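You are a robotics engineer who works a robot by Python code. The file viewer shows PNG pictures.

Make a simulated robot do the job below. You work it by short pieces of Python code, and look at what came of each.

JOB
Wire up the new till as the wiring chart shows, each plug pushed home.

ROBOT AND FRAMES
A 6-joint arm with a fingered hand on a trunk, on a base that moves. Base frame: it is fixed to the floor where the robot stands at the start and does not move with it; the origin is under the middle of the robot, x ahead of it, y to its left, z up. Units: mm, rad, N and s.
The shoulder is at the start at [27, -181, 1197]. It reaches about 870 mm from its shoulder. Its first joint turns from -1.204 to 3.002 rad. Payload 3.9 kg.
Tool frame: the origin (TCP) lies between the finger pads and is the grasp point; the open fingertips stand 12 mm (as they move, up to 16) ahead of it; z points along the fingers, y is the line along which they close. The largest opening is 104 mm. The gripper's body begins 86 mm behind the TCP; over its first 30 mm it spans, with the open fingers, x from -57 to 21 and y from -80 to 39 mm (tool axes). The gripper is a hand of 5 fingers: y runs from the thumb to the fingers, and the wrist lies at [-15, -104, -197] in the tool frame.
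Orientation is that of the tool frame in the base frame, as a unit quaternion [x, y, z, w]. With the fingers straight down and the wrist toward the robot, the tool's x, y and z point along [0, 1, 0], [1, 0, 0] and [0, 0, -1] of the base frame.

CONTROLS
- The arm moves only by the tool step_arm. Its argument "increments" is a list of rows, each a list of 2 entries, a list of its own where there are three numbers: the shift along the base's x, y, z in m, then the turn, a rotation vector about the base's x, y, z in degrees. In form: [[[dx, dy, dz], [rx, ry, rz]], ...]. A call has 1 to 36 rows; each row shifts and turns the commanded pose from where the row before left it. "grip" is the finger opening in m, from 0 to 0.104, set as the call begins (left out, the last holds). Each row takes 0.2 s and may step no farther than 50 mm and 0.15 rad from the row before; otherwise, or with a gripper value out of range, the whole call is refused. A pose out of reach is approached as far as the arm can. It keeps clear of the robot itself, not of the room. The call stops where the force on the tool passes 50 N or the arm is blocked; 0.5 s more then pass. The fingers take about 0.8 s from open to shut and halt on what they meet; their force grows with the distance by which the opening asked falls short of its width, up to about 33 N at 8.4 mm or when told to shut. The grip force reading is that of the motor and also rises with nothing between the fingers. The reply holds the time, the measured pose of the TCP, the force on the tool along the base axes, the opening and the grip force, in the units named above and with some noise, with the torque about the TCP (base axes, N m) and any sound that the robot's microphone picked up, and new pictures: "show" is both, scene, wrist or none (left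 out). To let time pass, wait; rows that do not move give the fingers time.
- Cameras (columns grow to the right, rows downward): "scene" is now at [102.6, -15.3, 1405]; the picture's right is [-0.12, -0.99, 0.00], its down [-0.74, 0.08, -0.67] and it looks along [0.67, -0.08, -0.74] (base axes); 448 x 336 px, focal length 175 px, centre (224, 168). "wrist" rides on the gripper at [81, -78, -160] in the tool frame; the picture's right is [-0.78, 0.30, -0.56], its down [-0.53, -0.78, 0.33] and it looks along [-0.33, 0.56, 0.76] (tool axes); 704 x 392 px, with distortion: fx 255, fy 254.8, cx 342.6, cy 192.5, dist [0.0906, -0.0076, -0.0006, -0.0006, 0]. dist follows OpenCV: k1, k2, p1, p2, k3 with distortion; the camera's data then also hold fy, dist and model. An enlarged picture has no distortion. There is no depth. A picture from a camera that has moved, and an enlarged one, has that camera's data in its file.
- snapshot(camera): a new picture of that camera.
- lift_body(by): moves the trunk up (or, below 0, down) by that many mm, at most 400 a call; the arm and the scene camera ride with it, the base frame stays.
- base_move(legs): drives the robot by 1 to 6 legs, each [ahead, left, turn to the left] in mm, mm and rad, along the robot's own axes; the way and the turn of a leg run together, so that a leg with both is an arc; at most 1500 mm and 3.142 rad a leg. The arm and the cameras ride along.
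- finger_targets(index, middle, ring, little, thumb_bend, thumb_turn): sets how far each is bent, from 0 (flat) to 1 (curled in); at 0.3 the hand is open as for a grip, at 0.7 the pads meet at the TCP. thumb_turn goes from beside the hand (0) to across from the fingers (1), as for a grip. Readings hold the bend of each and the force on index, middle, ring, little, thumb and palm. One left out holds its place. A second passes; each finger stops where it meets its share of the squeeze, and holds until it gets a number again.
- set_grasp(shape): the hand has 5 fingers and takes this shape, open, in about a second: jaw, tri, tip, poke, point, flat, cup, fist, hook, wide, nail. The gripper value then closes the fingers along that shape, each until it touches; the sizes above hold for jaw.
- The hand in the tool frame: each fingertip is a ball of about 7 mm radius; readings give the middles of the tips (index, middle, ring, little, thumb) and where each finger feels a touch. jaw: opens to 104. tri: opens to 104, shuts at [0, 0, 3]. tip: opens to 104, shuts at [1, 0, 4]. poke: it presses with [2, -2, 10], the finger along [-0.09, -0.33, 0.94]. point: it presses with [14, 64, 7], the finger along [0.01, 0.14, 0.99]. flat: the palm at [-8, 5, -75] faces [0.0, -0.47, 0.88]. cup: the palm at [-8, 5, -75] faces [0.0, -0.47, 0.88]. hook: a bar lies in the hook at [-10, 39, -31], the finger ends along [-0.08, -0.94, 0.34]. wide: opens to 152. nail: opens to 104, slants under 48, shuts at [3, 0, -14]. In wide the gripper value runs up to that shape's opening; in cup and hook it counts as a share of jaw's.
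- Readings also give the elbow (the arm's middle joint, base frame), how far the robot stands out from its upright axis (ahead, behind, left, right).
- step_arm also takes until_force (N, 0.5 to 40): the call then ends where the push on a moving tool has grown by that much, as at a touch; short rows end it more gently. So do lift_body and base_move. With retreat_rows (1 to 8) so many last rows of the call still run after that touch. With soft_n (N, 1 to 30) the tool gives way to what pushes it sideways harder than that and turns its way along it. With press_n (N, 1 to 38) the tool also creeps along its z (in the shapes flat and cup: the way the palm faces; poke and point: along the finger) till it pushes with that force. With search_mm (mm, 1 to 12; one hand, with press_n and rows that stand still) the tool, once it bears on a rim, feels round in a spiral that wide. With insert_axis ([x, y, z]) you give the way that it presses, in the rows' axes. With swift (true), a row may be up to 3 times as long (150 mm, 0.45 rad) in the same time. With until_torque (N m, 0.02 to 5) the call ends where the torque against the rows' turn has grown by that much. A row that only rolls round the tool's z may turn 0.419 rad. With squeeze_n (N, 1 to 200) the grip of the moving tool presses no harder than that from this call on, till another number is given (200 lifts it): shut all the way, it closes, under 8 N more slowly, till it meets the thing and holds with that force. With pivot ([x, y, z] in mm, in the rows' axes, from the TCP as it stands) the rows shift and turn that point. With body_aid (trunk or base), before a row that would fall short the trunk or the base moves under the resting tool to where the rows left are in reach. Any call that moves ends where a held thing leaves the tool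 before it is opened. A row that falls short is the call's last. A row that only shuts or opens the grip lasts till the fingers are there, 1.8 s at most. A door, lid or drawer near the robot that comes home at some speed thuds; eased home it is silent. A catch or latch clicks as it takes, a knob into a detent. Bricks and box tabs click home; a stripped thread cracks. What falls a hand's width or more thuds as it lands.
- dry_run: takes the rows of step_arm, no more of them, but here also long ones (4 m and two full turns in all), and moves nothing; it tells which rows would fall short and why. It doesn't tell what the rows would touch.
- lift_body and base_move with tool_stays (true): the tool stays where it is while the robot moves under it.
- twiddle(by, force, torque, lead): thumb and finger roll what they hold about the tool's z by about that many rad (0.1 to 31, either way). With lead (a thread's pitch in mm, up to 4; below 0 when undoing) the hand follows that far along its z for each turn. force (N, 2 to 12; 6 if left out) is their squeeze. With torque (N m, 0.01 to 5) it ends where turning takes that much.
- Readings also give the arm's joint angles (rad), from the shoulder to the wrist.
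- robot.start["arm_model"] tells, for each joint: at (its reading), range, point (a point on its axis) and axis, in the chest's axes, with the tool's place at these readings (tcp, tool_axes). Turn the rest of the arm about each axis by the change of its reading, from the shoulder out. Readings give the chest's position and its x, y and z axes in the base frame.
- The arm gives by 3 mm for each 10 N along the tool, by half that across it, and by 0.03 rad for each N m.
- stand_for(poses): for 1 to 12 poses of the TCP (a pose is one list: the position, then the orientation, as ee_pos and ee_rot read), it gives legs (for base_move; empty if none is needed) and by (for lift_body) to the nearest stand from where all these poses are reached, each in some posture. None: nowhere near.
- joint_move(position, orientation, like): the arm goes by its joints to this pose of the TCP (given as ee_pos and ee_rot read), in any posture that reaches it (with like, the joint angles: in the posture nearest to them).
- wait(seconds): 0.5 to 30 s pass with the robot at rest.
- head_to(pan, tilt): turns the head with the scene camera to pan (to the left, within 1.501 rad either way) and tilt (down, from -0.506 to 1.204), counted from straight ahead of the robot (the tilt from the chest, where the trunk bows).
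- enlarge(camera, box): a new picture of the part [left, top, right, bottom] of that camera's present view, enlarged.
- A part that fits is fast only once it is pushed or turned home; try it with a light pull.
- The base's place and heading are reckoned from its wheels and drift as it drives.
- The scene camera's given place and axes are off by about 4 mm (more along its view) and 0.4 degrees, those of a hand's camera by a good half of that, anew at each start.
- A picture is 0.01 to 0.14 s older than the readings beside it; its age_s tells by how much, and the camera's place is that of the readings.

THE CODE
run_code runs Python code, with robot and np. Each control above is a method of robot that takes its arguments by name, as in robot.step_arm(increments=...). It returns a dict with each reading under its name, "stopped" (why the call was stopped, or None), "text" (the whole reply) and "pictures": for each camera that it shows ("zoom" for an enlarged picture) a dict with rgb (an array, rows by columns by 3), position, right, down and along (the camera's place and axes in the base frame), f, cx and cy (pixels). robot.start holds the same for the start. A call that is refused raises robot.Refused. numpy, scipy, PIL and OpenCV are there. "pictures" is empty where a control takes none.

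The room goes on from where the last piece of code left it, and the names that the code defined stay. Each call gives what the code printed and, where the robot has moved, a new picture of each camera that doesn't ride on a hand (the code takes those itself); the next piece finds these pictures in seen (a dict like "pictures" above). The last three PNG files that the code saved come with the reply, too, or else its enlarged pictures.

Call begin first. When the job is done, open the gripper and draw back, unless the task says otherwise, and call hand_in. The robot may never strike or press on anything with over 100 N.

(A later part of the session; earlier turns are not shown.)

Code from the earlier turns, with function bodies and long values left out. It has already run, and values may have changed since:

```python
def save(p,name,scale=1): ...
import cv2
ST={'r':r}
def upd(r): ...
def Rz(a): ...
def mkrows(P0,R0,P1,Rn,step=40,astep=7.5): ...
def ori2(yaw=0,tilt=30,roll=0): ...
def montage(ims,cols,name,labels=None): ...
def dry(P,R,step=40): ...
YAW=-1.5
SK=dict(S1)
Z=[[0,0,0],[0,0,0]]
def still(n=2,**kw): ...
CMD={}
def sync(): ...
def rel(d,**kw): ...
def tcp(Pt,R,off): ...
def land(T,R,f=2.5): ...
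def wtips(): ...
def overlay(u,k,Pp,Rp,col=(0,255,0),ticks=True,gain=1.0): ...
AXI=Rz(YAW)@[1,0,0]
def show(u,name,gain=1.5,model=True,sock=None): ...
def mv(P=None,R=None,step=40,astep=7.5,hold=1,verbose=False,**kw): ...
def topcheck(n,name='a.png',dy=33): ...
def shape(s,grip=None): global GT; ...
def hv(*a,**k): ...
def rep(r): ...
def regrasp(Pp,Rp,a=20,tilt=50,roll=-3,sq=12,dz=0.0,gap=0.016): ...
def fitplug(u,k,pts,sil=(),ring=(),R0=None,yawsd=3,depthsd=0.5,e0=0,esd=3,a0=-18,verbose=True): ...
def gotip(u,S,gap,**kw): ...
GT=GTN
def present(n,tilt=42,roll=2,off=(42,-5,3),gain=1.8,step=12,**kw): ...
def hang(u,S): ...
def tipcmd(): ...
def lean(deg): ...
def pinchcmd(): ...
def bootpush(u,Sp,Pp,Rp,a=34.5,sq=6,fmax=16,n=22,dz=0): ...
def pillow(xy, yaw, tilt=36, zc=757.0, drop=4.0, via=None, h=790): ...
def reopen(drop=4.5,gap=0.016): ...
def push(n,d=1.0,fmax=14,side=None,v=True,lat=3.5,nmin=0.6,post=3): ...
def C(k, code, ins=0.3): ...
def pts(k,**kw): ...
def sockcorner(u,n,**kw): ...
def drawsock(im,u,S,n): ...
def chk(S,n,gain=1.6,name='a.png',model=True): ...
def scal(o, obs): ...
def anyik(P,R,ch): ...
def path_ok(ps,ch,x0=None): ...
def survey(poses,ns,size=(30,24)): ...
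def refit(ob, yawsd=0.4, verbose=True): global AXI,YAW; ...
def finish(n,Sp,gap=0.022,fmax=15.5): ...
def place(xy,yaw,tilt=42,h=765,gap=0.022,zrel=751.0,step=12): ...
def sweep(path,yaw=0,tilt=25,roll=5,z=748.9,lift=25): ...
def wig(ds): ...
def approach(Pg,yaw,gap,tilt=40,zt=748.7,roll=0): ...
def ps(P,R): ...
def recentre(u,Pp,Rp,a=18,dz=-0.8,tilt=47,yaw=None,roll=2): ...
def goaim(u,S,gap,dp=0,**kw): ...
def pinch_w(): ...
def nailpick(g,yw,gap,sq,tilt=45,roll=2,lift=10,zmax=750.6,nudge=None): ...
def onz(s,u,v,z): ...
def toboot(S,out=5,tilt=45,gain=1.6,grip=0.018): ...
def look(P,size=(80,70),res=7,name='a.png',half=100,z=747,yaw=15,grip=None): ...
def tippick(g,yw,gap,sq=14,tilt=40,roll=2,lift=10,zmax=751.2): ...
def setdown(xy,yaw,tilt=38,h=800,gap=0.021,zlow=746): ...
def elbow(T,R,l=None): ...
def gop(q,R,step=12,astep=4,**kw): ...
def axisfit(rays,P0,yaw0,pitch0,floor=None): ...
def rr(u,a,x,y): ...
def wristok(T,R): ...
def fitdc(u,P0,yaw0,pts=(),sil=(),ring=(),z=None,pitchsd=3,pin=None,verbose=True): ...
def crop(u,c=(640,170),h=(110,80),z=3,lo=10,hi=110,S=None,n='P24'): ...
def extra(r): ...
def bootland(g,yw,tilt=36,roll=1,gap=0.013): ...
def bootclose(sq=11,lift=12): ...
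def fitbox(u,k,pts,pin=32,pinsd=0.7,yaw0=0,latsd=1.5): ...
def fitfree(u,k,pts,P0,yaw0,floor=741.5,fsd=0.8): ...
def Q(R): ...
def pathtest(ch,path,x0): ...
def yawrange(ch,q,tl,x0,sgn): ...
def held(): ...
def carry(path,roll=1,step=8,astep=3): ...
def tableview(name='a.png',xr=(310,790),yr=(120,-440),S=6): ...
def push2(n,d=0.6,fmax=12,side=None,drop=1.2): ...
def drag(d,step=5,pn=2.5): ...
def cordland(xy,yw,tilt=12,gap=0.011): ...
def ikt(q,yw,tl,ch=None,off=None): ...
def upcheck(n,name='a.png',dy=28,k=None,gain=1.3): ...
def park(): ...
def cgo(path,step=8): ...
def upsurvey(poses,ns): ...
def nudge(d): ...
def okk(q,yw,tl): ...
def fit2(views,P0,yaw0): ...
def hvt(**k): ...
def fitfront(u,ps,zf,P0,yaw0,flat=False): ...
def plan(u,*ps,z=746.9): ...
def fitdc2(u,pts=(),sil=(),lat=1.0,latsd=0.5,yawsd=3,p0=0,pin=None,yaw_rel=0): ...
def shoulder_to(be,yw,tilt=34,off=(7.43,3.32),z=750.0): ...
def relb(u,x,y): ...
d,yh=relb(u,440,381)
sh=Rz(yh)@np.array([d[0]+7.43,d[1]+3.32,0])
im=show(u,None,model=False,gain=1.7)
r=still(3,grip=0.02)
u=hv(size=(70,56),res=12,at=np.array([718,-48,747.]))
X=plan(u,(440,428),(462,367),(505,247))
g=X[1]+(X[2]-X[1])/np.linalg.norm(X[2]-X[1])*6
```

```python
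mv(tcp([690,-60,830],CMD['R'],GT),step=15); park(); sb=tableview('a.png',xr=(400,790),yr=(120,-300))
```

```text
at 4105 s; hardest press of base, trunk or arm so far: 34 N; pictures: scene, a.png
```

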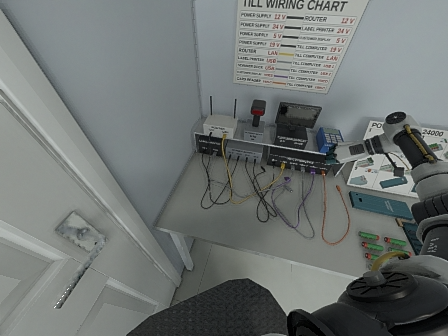

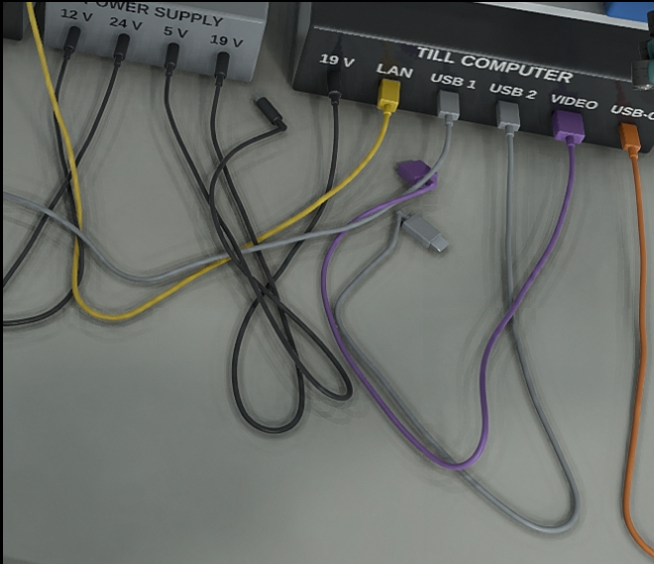

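```python
mv([660,-130,890],ori2(10,28),step=30); mv(tcp([700,-55,820],ori2(10,31,2),GT),ori2(10,31,2),step=20)
T,Rg=approach([720.5,-50.5],14,0.02,tilt=32,roll=2,zt=749.5)
u=hv(size=(70,56),res=12,at=np.array([718,-48,747.])); show(u,'a.png',model=False,gain=1.8); print(wtips())
```

```text
(array([715.03, -30.68, 766.18]), array([723.05, -63.52, 765.84]))
at 4113 s; hardest press of base, trunk or arm so far: 34 N; pictures: scene, a.png
```

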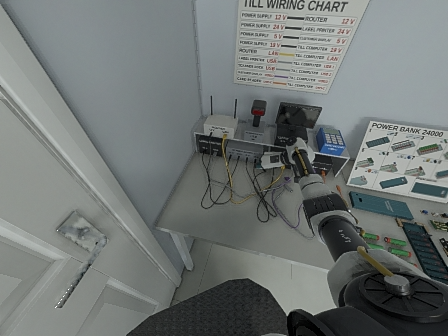

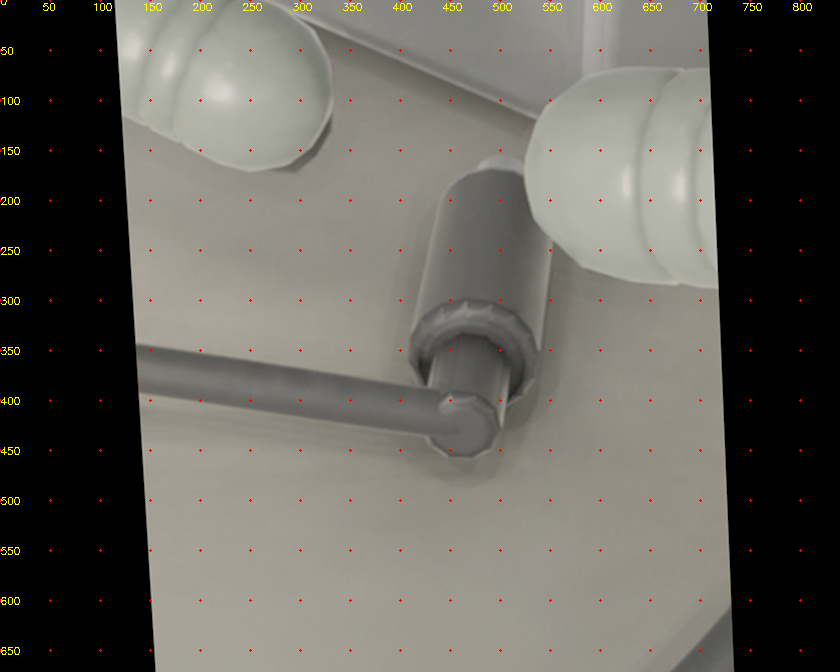

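```python
X=plan(u,(464,425),(474,360),(497,224)); g=X[1]+(X[2]-X[1])/np.linalg.norm(X[2]-X[1])*6.5+Rz(14)@[0,1.5,0]; e=(g-pinch_w())[:2]; print(g,e)
T=CMD['P']+np.r_[e,0]; mv(T,step=3); T[2]-=pinch_w()[2]-749.5; land(T,CMD['R'])
r=still(4,press_n=3,insert_axis=[0,0,-1]); rep(r); u0=hv(size=(60,44),res=10)
r=still(7,grip=0.0,squeeze_n=8,press_n=3,insert_axis=[0,0,-1]); rep(r); u1=hv(size=(60,44),res=10)
sync(); r=rel([0,0,6],step=3); rep(r); u2=hv(size=(60,44),res=10)
montage([show(x,None,model=False,gain=1.8) for x in (u0,u1,u2)],3,'a.png')
```

```text
[[710.7, -59.7, 746.9], [718.4, -53.8, 746.9], [737.1, -39.5, 746.9]] yaw 37.4 len 33.3
[723.19 -48.4  746.9 ] [ 4.16 -1.3 ]
landed [-3.25  4.59 19.9 ] tips [717.75 -29.23 765.53] [725.2  -65.07 765.04]
pos [729.0, -40.8, 755.1] F [-9.54, 5.96, 3.37] gap 28.4 ff [0.1, 0.0, 0.0, 0.0, 12.2] mid [719.02 -45.57 766.68] touch: [-, -, -, -, [-1.3, -49.4, -13.8]] 
pos [731.7, -43.9, 748.5] F [-0.12, -0.03, 1.19] gap 0.0 ff [0.0, 0.0, 0.1, 0.0, 0.0] mid [722.41 -48.4  759.23]  
pos [731.8, -46.1, 752.9] F [-0.2, 0.0, -0.2] gap 0.0 ff [0.1, 0.1, 0.0, 0.1, 0.0] mid [722.51 -50.6  763.63]
at 4122 s; hardest press of base, trunk or arm so far: 34 N; pictures: scene, a.png
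```

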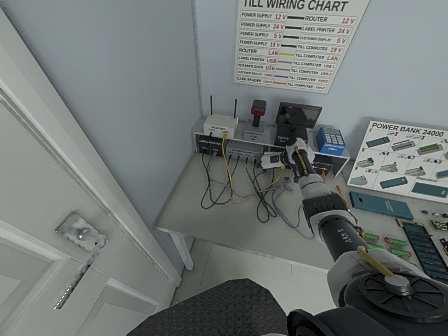

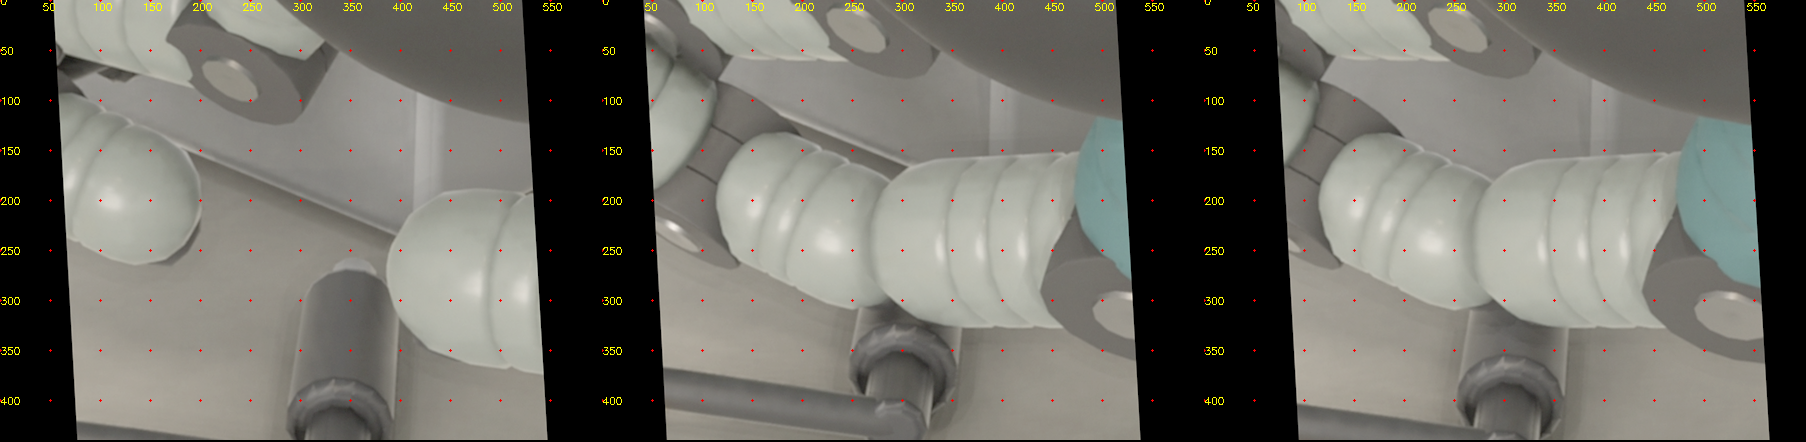

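```python
rel([-10,4,30],step=6); r=still(4,grip=0.05)
u=topcheck('T19','a.png'); im=overlay(u,'dc',SK['T19'],Rz(YAW),gain=1.6,ticks=False); save(dict(rgb=im),'a.png')
```

```text
at 4127 s; hardest press of base, trunk or arm so far: 34 N; pictures: scene, a.png
```

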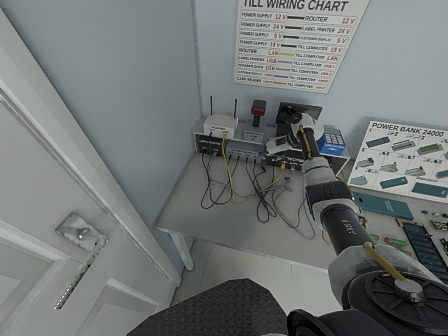

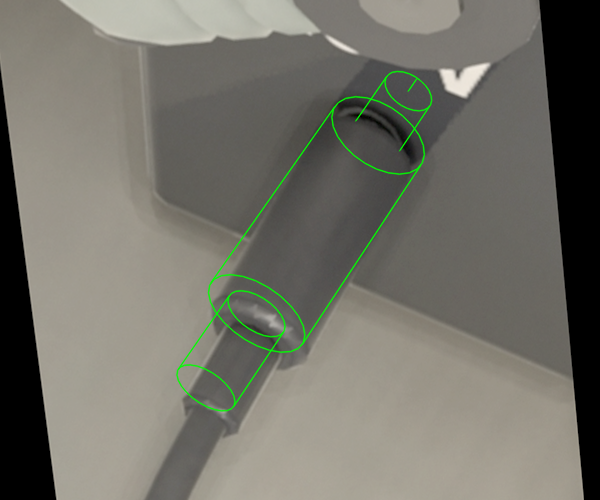

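```python
ims=[]
for n in ('T19','S19','S5'):
    u=topcheck(n,None); ims.append(overlay(u,None,SK[n],Rz(YAW),gain=1.9,ticks=False)); ims.append(overlay(u,'dc',SK[n],Rz(YAW),gain=1.9,ticks=False))
montage(ims[0::2]+ims[1::2],3,'a.png')
```

```text
at 4132 s; hardest press of base, trunk or arm so far: 34 N; pictures: scene, a.png
```

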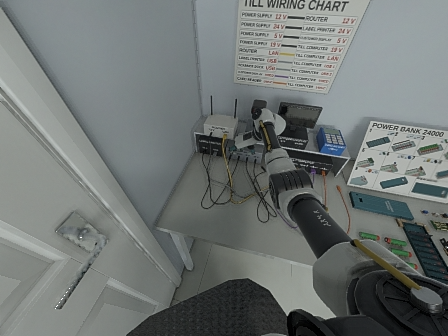

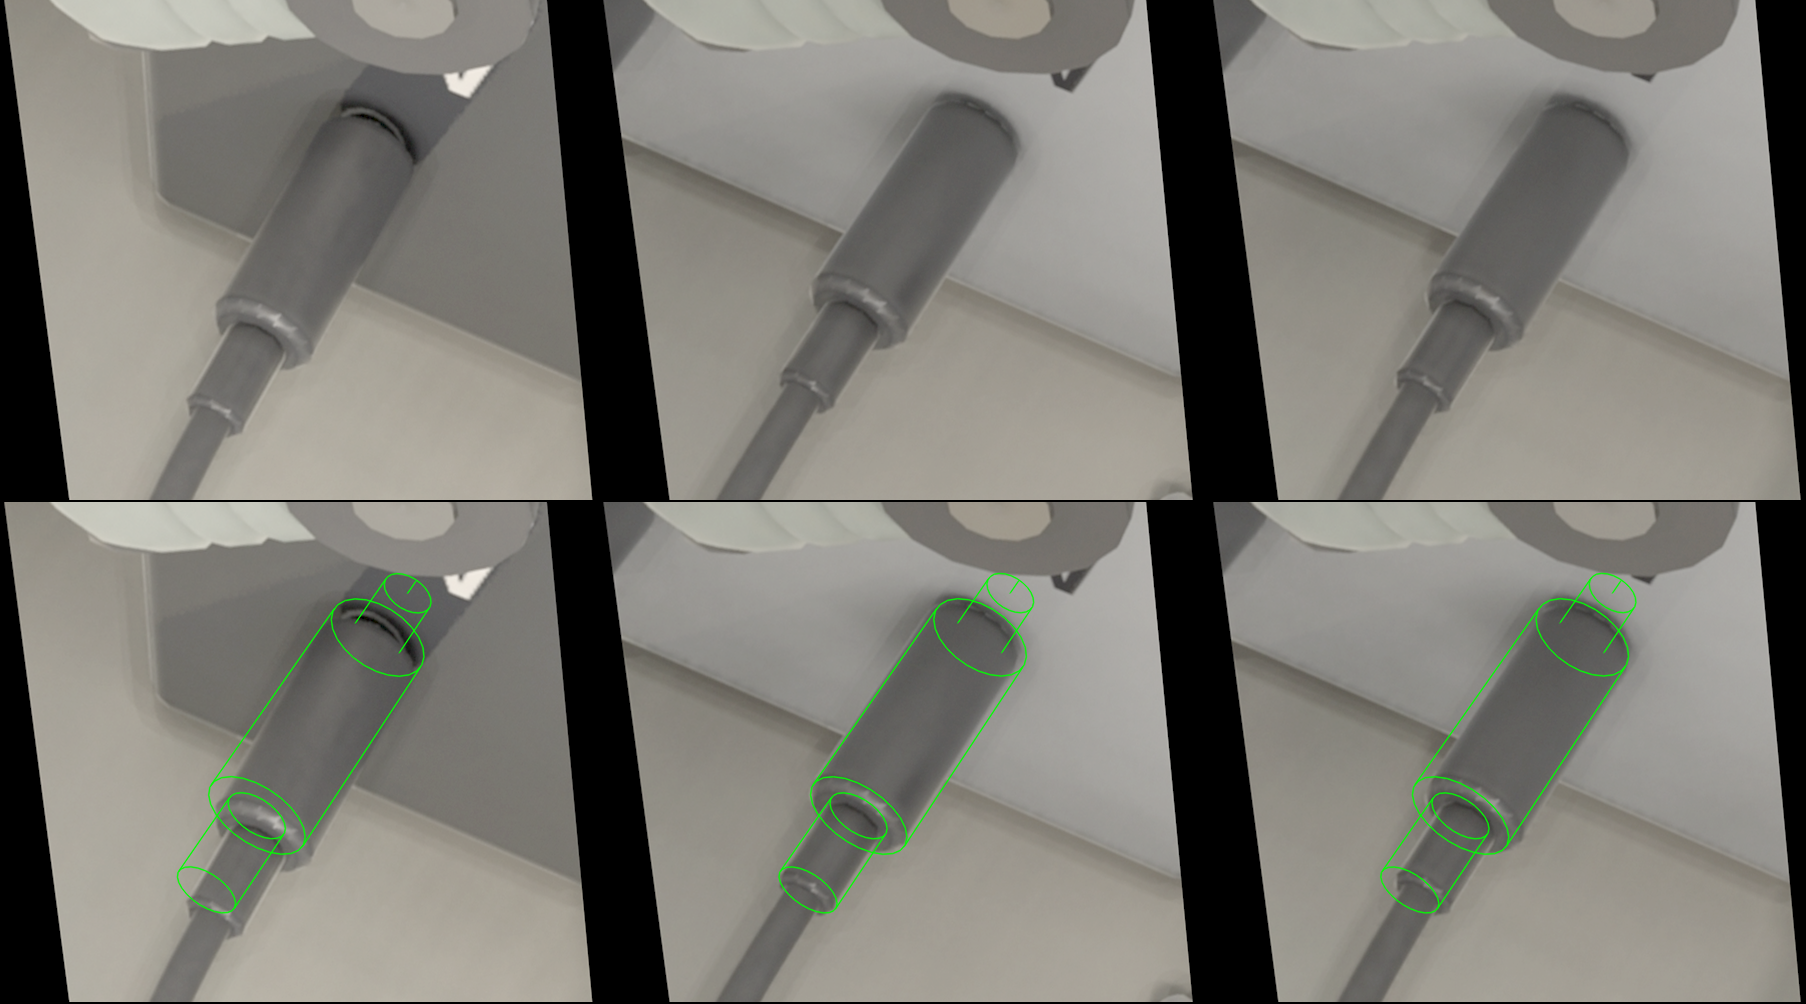

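```python
def bootgo(n,a=35.5,dz=0.0,dy=1.0,tilt=44,gap=0.013):
    R=ori2(YAW,tilt,1); g=SK[n]-AXI*a+[0,dy,dz]; T=tcp(g,R,GT); print(dry(T,R),elbow(T,R),wristok(T,R))
    mv(T+[-12,0,45],R,step=15,astep=5,grip=gap); mv(T+[0,0,14],R,step=6); mv(T+[0,0,14],R)
    r=mv(T,R,step=2,until_force=2); rep(r); u=hvt(); show(u,'a.png',model=False,gain=1.8); return u
u=bootgo('T19',a=35.5,dz=-0.5)
```

```text
every row is in reach (1.24, 958) (np.True_, array([ 609., -193.,  912.]), 150)
pos [737.4, -91.1, 760.9] F [0.5, 0.1, -1.0] gap 13.0 ff [0.1, 0.1, 0.0, 0.0, 0.1] mid [725.81 -91.18 769.58]
at 4140 s; hardest press of base, trunk or arm so far: 34 N; pictures: scene, a.png
```

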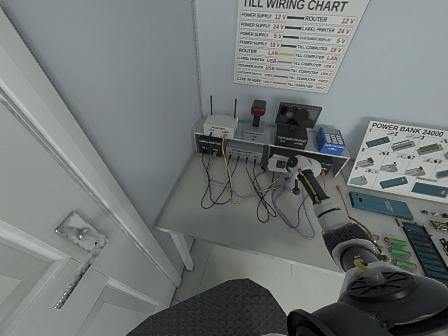

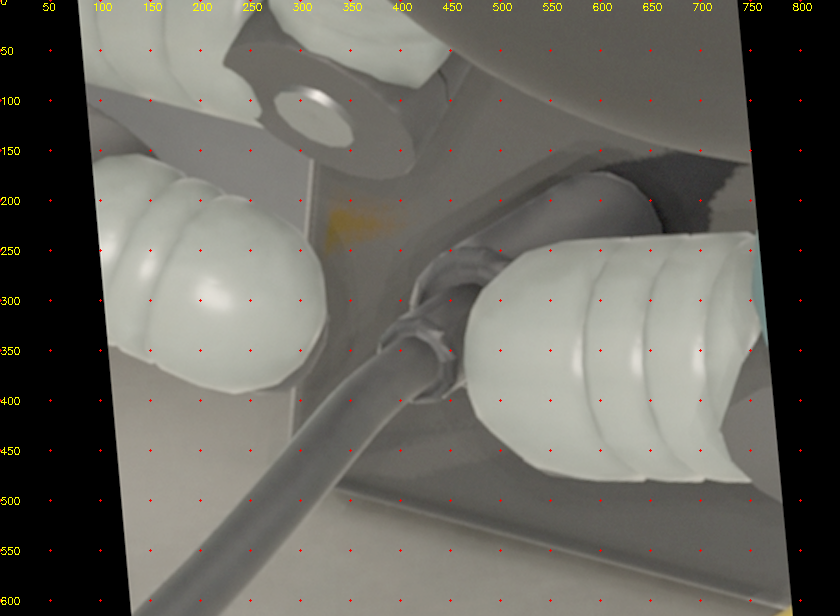

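```python
rel([0,-1.8,0.3],step=1)
r=still(7,grip=0.0,squeeze_n=6); rep(r); u0=hvt()
sn=push2(26,d=0.8,fmax=15,drop=2.0); u1=hvt(); rep(ST['r']); print(sn)
montage([show(x,None,model=False,gain=1.8) for x in (u0,u1)],2,'a.png')
```

```text
pos [737.5, -92.9, 761.7] F [0.16, 1.46, 0.19] gap 2.3 ff [6.3, 0.1, 0.0, 0.0, 3.2] mid [724.96 -94.89 769.98] touch: [[-0.5, 1.6, -8.1], -, -, -, [4.0, -4.7, -12.9]] 
1: x738 F(-2.3 2.1 -0.1) N7/4
1: x738 F(-2.2 2.1 0.0) N7/4
1: x738 F(-2.9 2.1 0.2) N7/4
1: x739 F(-4.8 2.1 -0.3) N8/5
1: x739 F(-5.3 2.0 -0.0) N8/5
1: x740 F(-6.0 1.3 -0.4) N8/5
1: x740 F(-7.6 2.1 0.1) N10/5
1: x740 F(-9.3 2.5 0.3) N12/6
1: x740 F(-11.2 2.4 0.3) N13/7
1: x740 F(-12.2 2.6 0.0) N14/8
1: x742 F(-11.8 2.2 0.0) N14/8
1: x741 F(-12.9 2.2 0.0) N15/9
1: x741 F(-14.5 2.4 0.2) N16/9
1: x742 F(-16.5 3.1 -0.1) N18/10
pos [741.5, -92.1, 759.7] F [-16.63, 2.88, -0.03] gap 4.3 ff [18.1, 0.0, 0.0, 0.0, 10.5] mid [728.17 -94.01 767.52] touch: [[0.9, 1.2, -8.4], -, -, -, [2.3, -6.2, -12.1]] 
False
at 4157 s; hardest press of base, trunk or arm so far: 34 N; pictures: scene, a.png
```

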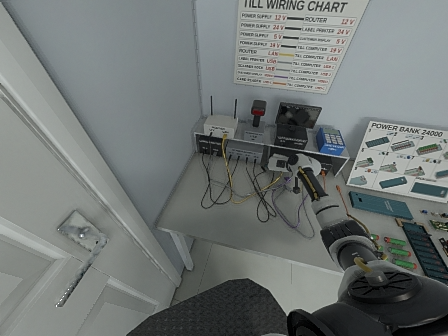

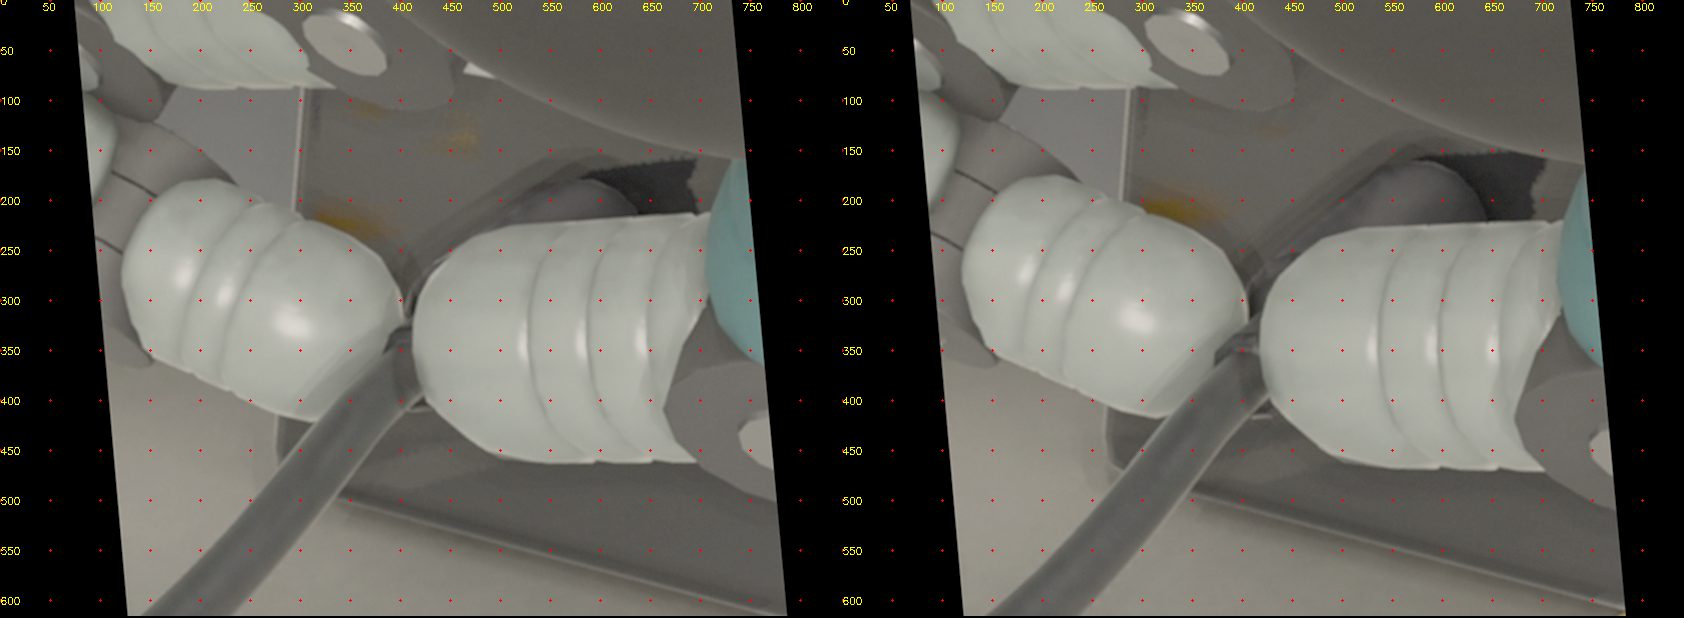

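```python
for i in range(5):
    s=push(1,d=0.0,fmax=20,side=[0,0.5,0.7],lat=5); print(pinch_w())
    if s: break
u1=hvt(); show(u1,'a.png',model=False,gain=1.8); rep(ST['r'])
```

```text
1: x742 F(-16.5 2.1 0.5) N17/11
[728.27 -93.61 767.62]
1: x742 F(-16.4 2.1 -0.5) N17/12
[728.47 -92.91 769.12]
1: x743 F(-14.3 2.1 -0.8) N16/11
[729.37 -92.11 770.42]
1: x742 F(-14.1 1.6 -1.1) N16/11
[728.77 -92.61 771.02]
1: x742 F(-14.3 1.9 -1.4) N16/12
[728.87 -92.41 771.52]
pos [742.2, -90.5, 763.7] F [-13.7, 1.98, -1.55] gap 4.0 ff [15.8, 0.1, 0.0, 0.1, 11.6] mid [728.87 -92.41 771.52] touch: [[-0.2, 0.8, -9.5], -, -, -, [0.9, -5.8, -11.1]]
at 4162 s; hardest press of base, trunk or arm so far: 34 N; pictures: scene, a.png
```

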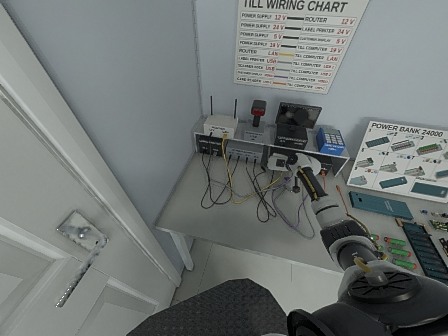

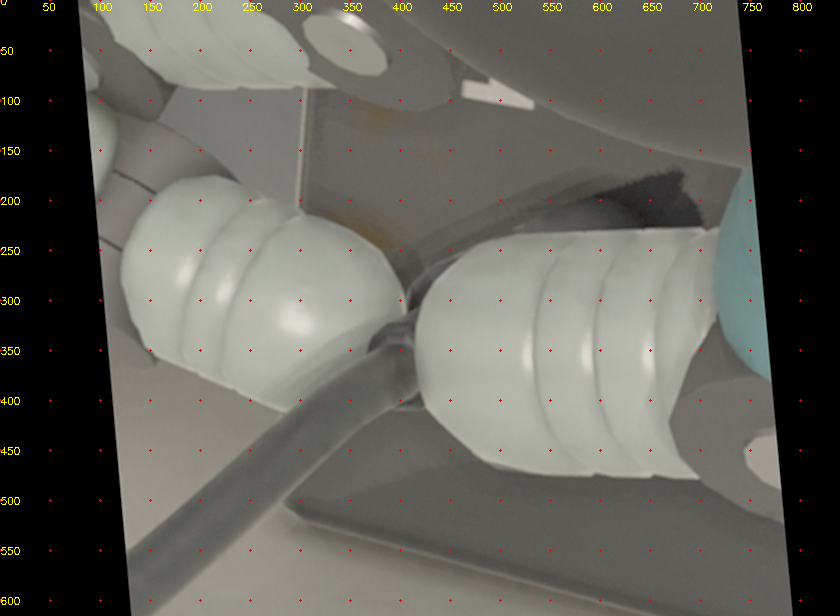

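```python
s=push(1,d=0.6,fmax=20,side=[0,0.6,-0.8],lat=5); s=push(2,d=0.7,fmax=17,side=[0,0.3,0],lat=5); print(pinch_w())
for i in range(8):
    s=push(1,d=-1.6,fmax=30,lat=9,nmin=0)
    if ST['r']['mean force'][0]>-2.0: break
r=still(5,grip=0.013); rel([-3,0,6],step=3); rel([-10,0,25],step=10); r=still(3,grip=0.05)
u=topcheck('T19',None); montage([overlay(u,None,SK['T19'],Rz(YAW),gain=1.9,ticks=False),overlay(u,'dc',SK['T19'],Rz(YAW),gain=1.9,ticks=False)],2,'a.png')
```

```text
1: x742 F(-15.7 1.9 -0.5) N17/14
1: x743 F(-16.9 1.8 -0.5) N17/14 | 2: x743 F(-18.3 1.2 -0.1) N18/15
[729.33 -91.59 770.59]
1: x743 F(-15.0 1.6 0.0) N16/13
1: x743 F(-12.2 0.8 0.1) N14/12
1: x743 F(-8.6 1.0 -0.4) N11/10
1: x743 F(-6.3 0.7 -0.9) N9/8
1: x742 F(-3.7 1.0 -0.4) N8/6
1: x742 F(-1.7 0.8 -0.2) N6/5
at 4178 s; hardest press of base, trunk or arm so far: 34 N; pictures: scene, a.png
```

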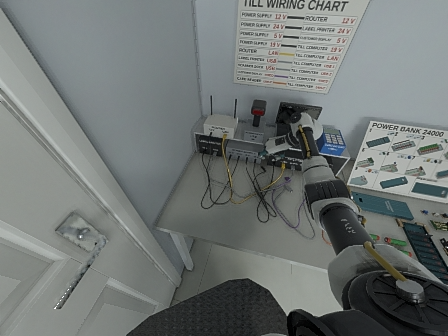

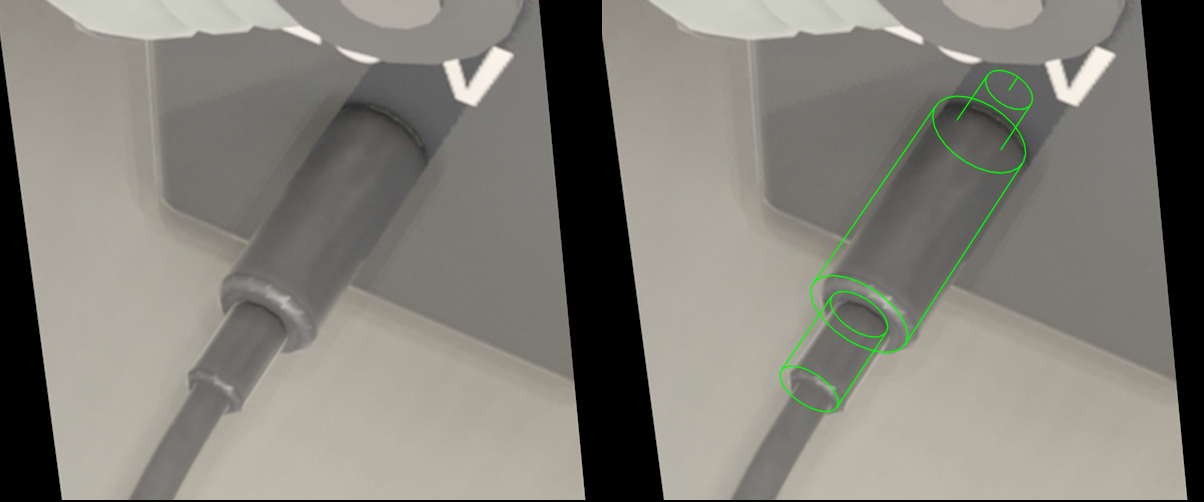

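```python
mv(tcp([700,-50,830],ori2(15,28,2),GT),ori2(15,28,2),step=15); shape('tip',0.02)
for yw,tl in ((30,25),(25,25),(25,30),(20,28)):
    R=ori2(yw,tl,2); T=tcp([722,-50,749.5],R,GT); print(yw,tl,dry(T,R)[:40],elbow(T,R),wristok(T,R))
R=ori2(22,28,2); mv(tcp([718,-50,790],R,GT),R,step=10)
u=hv(size=(110,90),res=8,at=np.array([722,-55,760.]),half=90); show(u,'a.png',model=False,gain=1.8); print(wtips())
```

```text
30 25 would fall short: row 3 (row 3: the arm  (-1, 0) (np.False_, array([ 716., -181.,  934.]), 44)
25 25 would fall short: row 2 (row 2: the arm  (-1, 0) (np.False_, array([ 704., -180.,  934.]), 55)
25 30 would fall short: row 2 (row 2: the arm  (-1, 0) (np.True_, array([ 690., -186.,  927.]), 69)
20 28 every row is in reach (0.55, 1029) (np.True_, array([ 684., -181.,  930.]), 75)
(array([712.12, -32.44, 791.85]), array([724.72, -64.13, 791.34]))
at 4183 s; hardest press of base, trunk or arm so far: 34 N; pictures: scene, a.png
```

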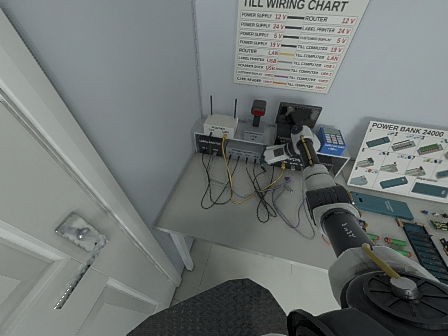

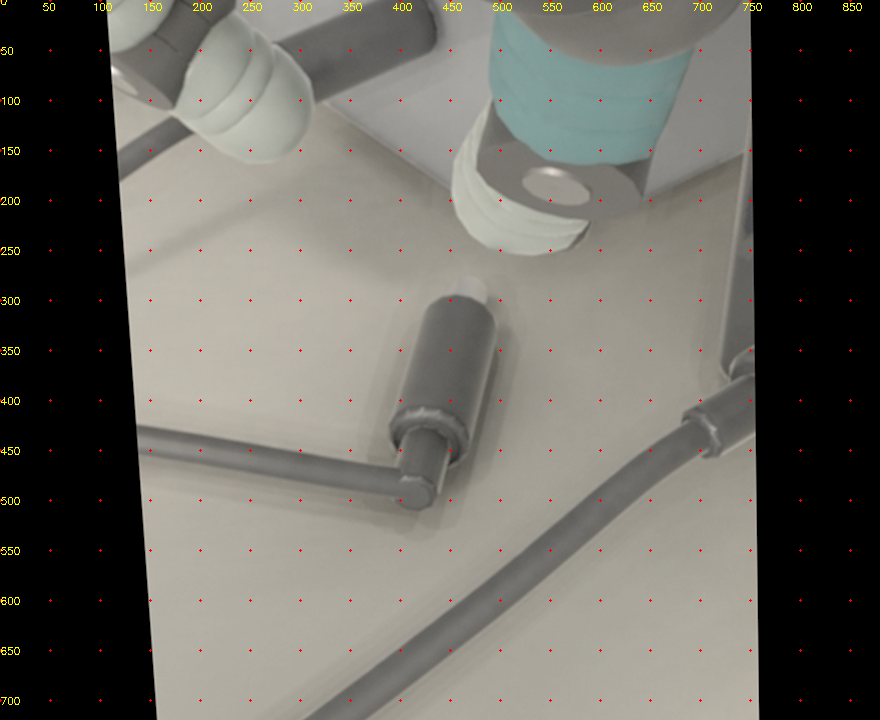

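```python
X=plan(u,(417,492),(429,441),(461,330)); g=X[1]+(X[2]-X[1])/np.linalg.norm(X[2]-X[1])*6+Rz(19)@[0,1.0,0]; print(g)
R=ori2(19,29,2); T=tcp([g[0],g[1],749.5],R,GT); print(dry(T,R))
r=mv(T+[0,0,30],R,step=5,grip=0.018); r=mv(T+[0,0,30],R)
r=mv(T+[0,0,-4],R,step=2.5,until_force=2); rep(r); u0=hv(size=(60,44),res=10); ims=[u0]
if pinch_w()[2]<751.5:
    r=still(3,press_n=2.5,insert_axis=[0,0,-1]); rep(r)
    r=still(7,grip=0.0,squeeze_n=8,press_n=2,insert_axis=[0,0,-1]); rep(r); ims.append(hv(size=(60,44),res=10))
    sync(); r=rel([0,0,3],step=1.5); rep(r); ims.append(hv(size=(60,44),res=10))
montage([show(x,None,model=False,gain=1.8) for x in ims],3,'a.png')
```

```text
[[713.2, -60.8, 746.9], [720.6, -54.6, 746.9], [739.1, -39.9, 746.9]] yaw 38.9 len 33.3
[724.94 -49.93 746.9 ]
every row is in reach
pos [725.3, -49.9, 753.4] F [0.0, 0.7, -0.1] gap 19.0 ff [0.1, 0.0, 0.0, 0.0, 0.5] mid [727.34 -49.44 750.77] touch: [-, -, -, -, [3.1, -19.1, 11.3]] ["stopped in row 14: the force on the tool changed by as much as was asked; the commanded pose now lies on the row's line, as far along as the tool got"]
pos [725.0, -50.2, 753.4] F [-0.28, 0.49, 2.33] gap 18.2 ff [0.0, 0.0, 0.1, 0.0, 1.8] mid [727.04 -49.74 750.77] touch: [-, -, -, -, [2.9, -20.8, 11.7]] 
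pos [725.1, -50.4, 753.3] F [0.13, 0.13, 1.77] gap 5.4 ff [6.3, 0.0, 0.0, 0.0, 6.1] mid [725.85 -50.39 749.85] touch: [[1.4, 5.5, 6.3], -, -, -, [1.5, -5.1, 3.9]] 
pos [723.7, -50.0, 754.9] F [0.6, -0.6, -0.2] gap 6.5 ff [2.1, 0.1, 0.0, 0.0, 2.1] mid [724.49 -49.51 751.52] touch: [[0.8, 5.2, 6.0], -, -, -, [2.0, -5.0, 5.0]]
at 4195 s; hardest press of base, trunk or arm so far: 34 N; pictures: scene, a.png
```

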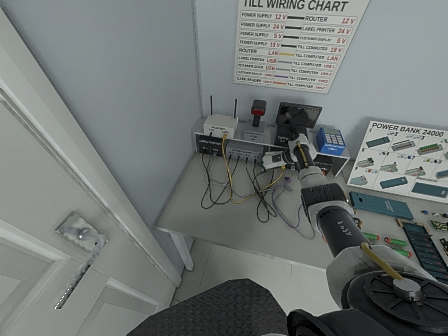

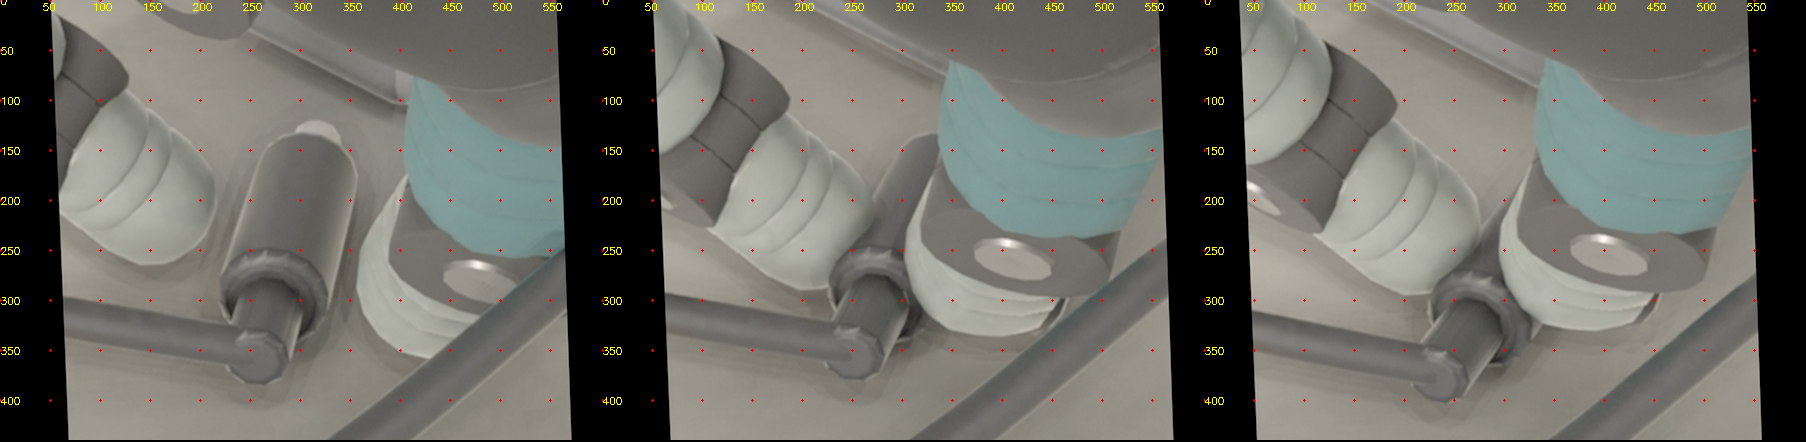

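```python
ok=carry([([718,-47,754],5,29),([708,-44,754],-20,29),([700,-43,753],-42,29)],roll=2,step=4,astep=4)
u0=hv(size=(70,56),res=9)
r=mv(tcp([700,-43,748],CMD['R'],GT),step=1.5,until_force=2); r=still(5,grip=0.016); u1=hv(size=(70,56),res=9)
r=rel([0,0,18],step=5); u2=hv(size=(70,56),res=9,at=np.array([698,-41,747.]))
montage([show(x,None,model=False,gain=1.8) for x in (u0,u1,u2)],3,'a.png')
```

```text
[718, -47, 754] 5 gap 0.3 0.0 0.0 [-0.3, -0.1, 1.5] 
pos [709.1, -44.7, 754.8] F [0.3, -0.7, 2.2] T [0.0, -0.05, -0.03] gap 0.7 ff [0.1, 0.0, 0.0, 0.0, 0.0, 0.0] STOPPED: stopped in row 6: the held thing left the tool; the commanded pose is now the measured one | joints allow a turn about the tool's z of: [4.189, -1.047] ; hardest press of base, trunk or arm so far: 34 N ; stopped in row 6: the held thing left the tool; the commanded pose is now the measured one
at 4203 s; hardest press of base, trunk or arm so far: 34 N; pictures: scene, a.png
```

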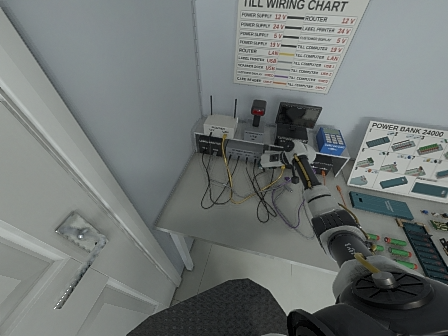

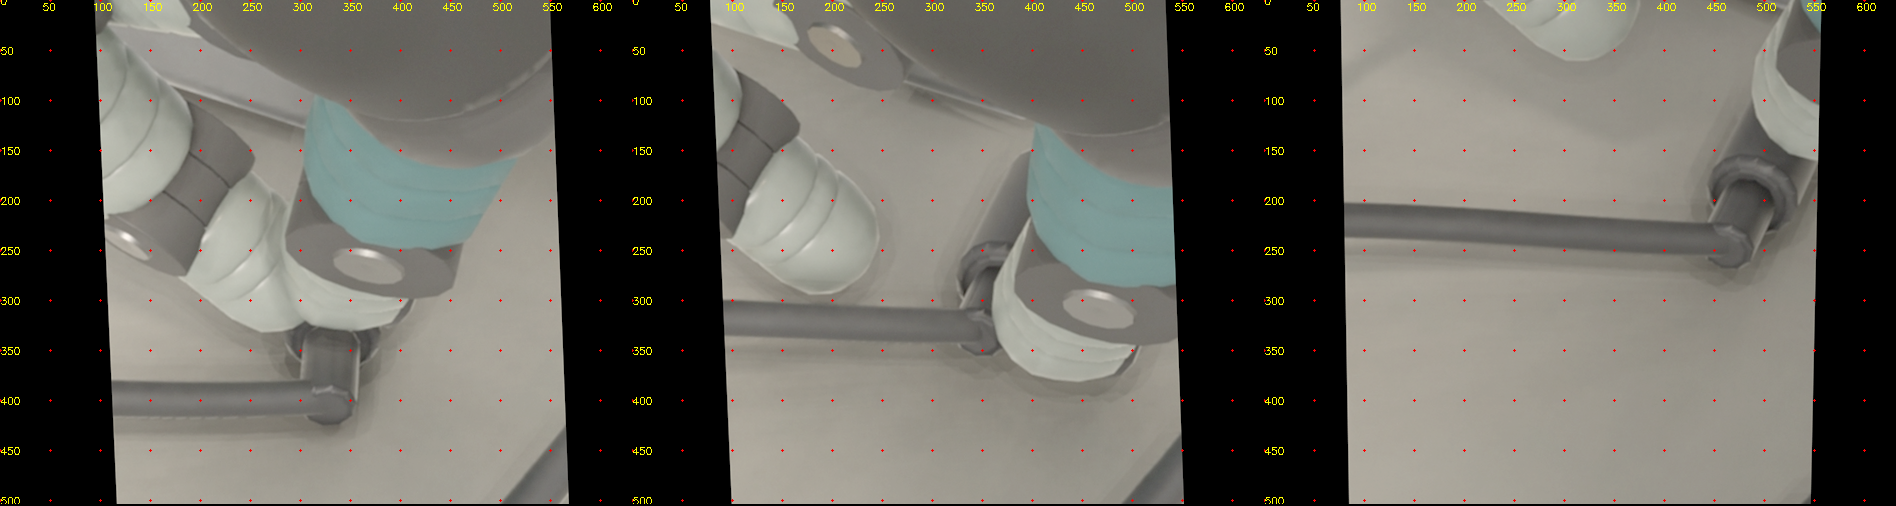

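```python
X=plan(u2,(466,245),(487,194)); 
R=ori2(14,29,2); mv(tcp([708,-50,785],R,GT),R,step=8,grip=0.02)
u=hv(size=(80,70),res=10,at=np.array([716,-52,747.]),half=80); show(u,'a.png',model=False,gain=1.8)
```

```text
[[709.5, -53.4, 746.9], [719.0, -49.8, 746.9]] yaw 20.9 len 10.2
at 4204 s; hardest press of base, trunk or arm so far: 34 N; pictures: scene, a.png
```

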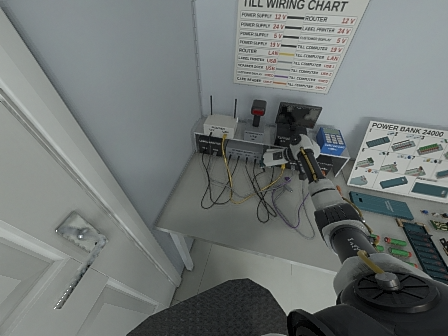

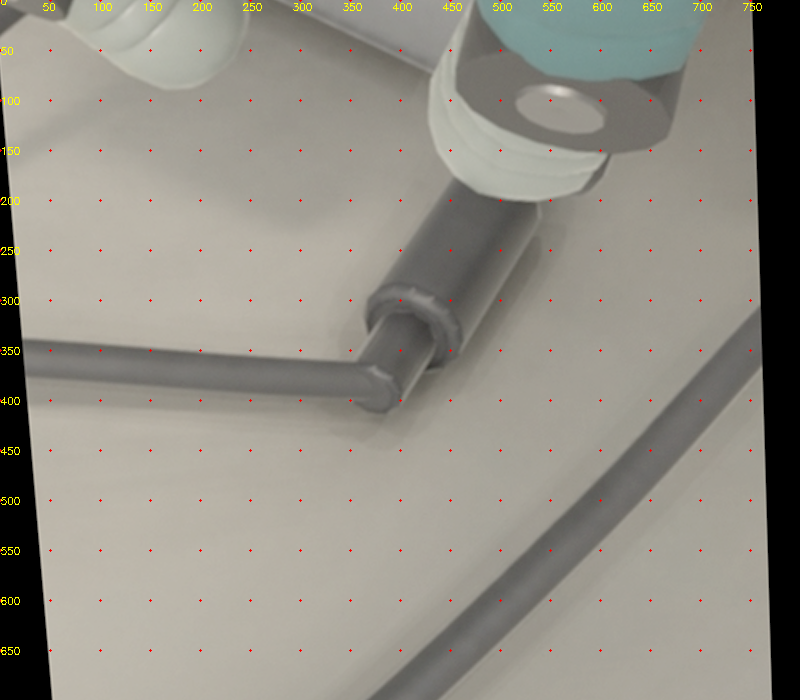

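```python
X=plan(u,(376,388),(414,329),(492,212)); yw=18; g=X[1]+(X[2]-X[1])/np.linalg.norm(X[2]-X[1])*6+Rz(yw)@[0,1.0,0]; print(g)
def slide(xy,yw,tilt,roll=2,step=3,astep=4,pn=1.5):
    R=ori2(yw,tilt,roll); P0,R0=CMD['P'],CMD['R']; T=tcp([xy[0],xy[1],(P0+R0@GT)[2]],R,GT)
    rows=mkrows(P0,R0,T,R,step,astep)+[Z]
    r=upd(robot.step_arm(increments=rows,press_n=pn,insert_axis=[0,0,-1])); sync(); rep(r); print(r['stopped']); return r
R=ori2(yw,29,1); T=tcp([g[0]-1.5,g[1],749.5],R,GT); print(dry(T,R))
r=mv(T+[0,0,25],R,step=5,grip=0.016); r=mv(T+[0,0,25],R)
r=mv(T+[0,0,-4],R,step=2.5,until_force=2); rep(r); u0=hv(size=(60,44),res=10); ims=[u0]
if pinch_w()[2]<751.5:
    r=still(3,press_n=2.5,insert_axis=[0,0,-1]); rep(r)
    r=still(7,grip=0.0,squeeze_n=8,press_n=2,insert_axis=[0,0,-1]); rep(r); ims.append(hv(size=(60,44),res=10)); sync()
    if held():
        slide([710,-44],-10,29,1); ims.append(hv(size=(60,44),res=10))
montage([show(x,None,model=False,gain=1.8) for x in ims],3,'a.png')
```

```text
[[710.0, -54.1, 746.9], [719.6, -50.9, 746.9], [740.9, -44.0, 746.9]] yaw 18.0 len 32.5
[725.   -48.09 746.9 ]
every row is in reach
pos [724.6, -49.2, 752.8] F [0.0, -0.5, 0.7] gap 17.3 ff [0.0, 0.1, 0.0, 0.0, 0.0] mid [726.29 -49.56 749.39]  ["stopped in row 12: the force on the tool changed by as much as was asked; the commanded pose now lies on the row's line, as far along as the tool got"]
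pos [724.5, -49.4, 752.7] F [-0.32, -0.36, 2.01] gap 15.8 ff [0.1, 0.1, 0.1, 0.1, 2.7] mid [726.19 -49.76 749.29] touch: [-, -, -, -, [2.5, -18.5, 12.8]] 
pos [724.2, -49.5, 752.9] F [0.34, 0.09, 2.22] gap 3.9 ff [5.4, 0.1, 0.0, 0.1, 4.8] mid [725.98 -48.57 749.77] touch: [[1.8, 4.9, 5.1], -, -, -, [1.1, -5.0, 4.6]] 
pos [707.3, -42.7, 753.4] F [0.4, -1.4, 2.0] gap 6.0 ff [4.1, 0.0, 0.0, 0.0, 4.3] mid [708.79 -43.45 750.16] touch: [[1.9, 5.5, 5.2], -, -, -, [1.0, -4.9, 5.3]] 
None
at 4216 s; hardest press of base, trunk or arm so far: 34 N; pictures: scene, a.png
```

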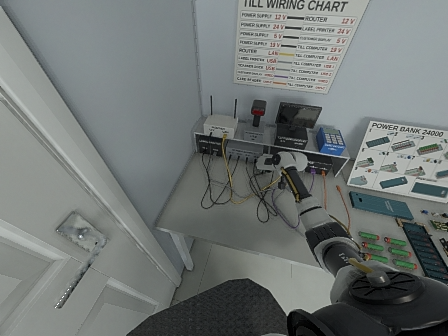

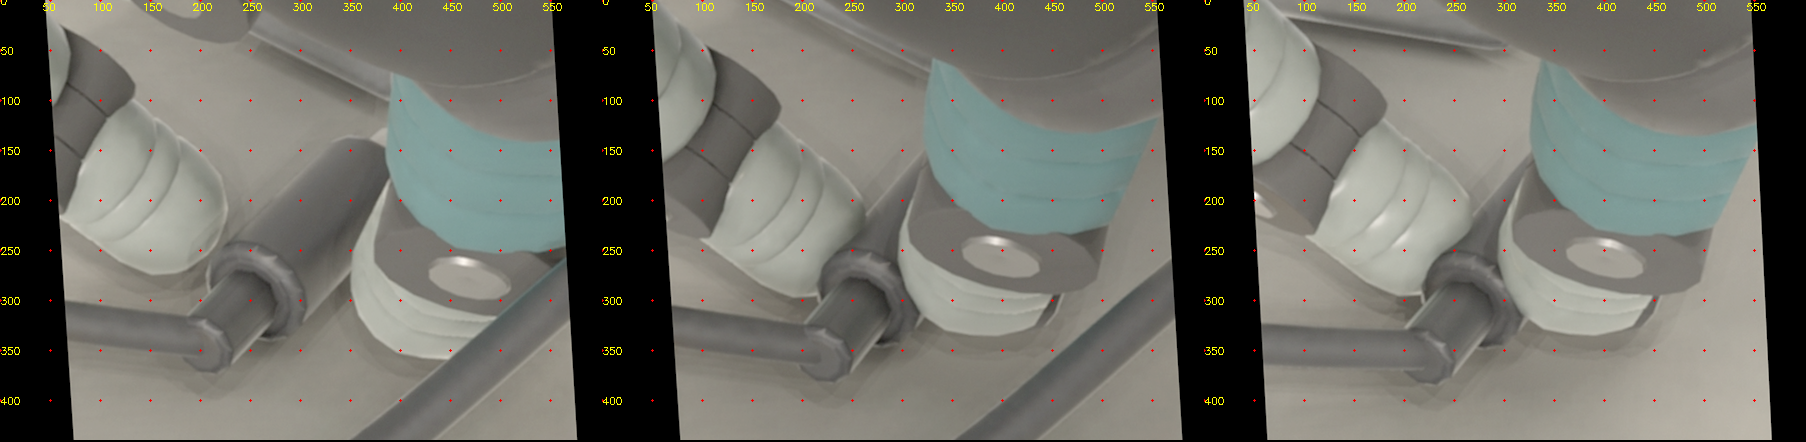

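```python
slide([699,-44],-42,29,1); u0=hv(size=(70,56),res=9)
r=still(5,grip=0.016); u1=hv(size=(70,56),res=9); sync()
r=rel([0,0,25],step=5); u2=hv(size=(70,56),res=9,at=np.array([698,-41,747.]))
montage([show(x,None,model=False,gain=1.8) for x in (u0,u1,u2)],3,'a.png')
```

```text
pos [699.9, -41.3, 755.0] F [0.8, -0.5, 3.0] gap 4.9 ff [3.7, 0.0, 0.0, 0.0, 4.4] mid [700.79 -42.15 751.85] touch: [[2.1, 3.7, 5.6], -, -, -, [2.7, -3.8, 6.3]] 
None
at 4223 s; hardest press of base, trunk or arm so far: 34 N; pictures: scene, a.png
```

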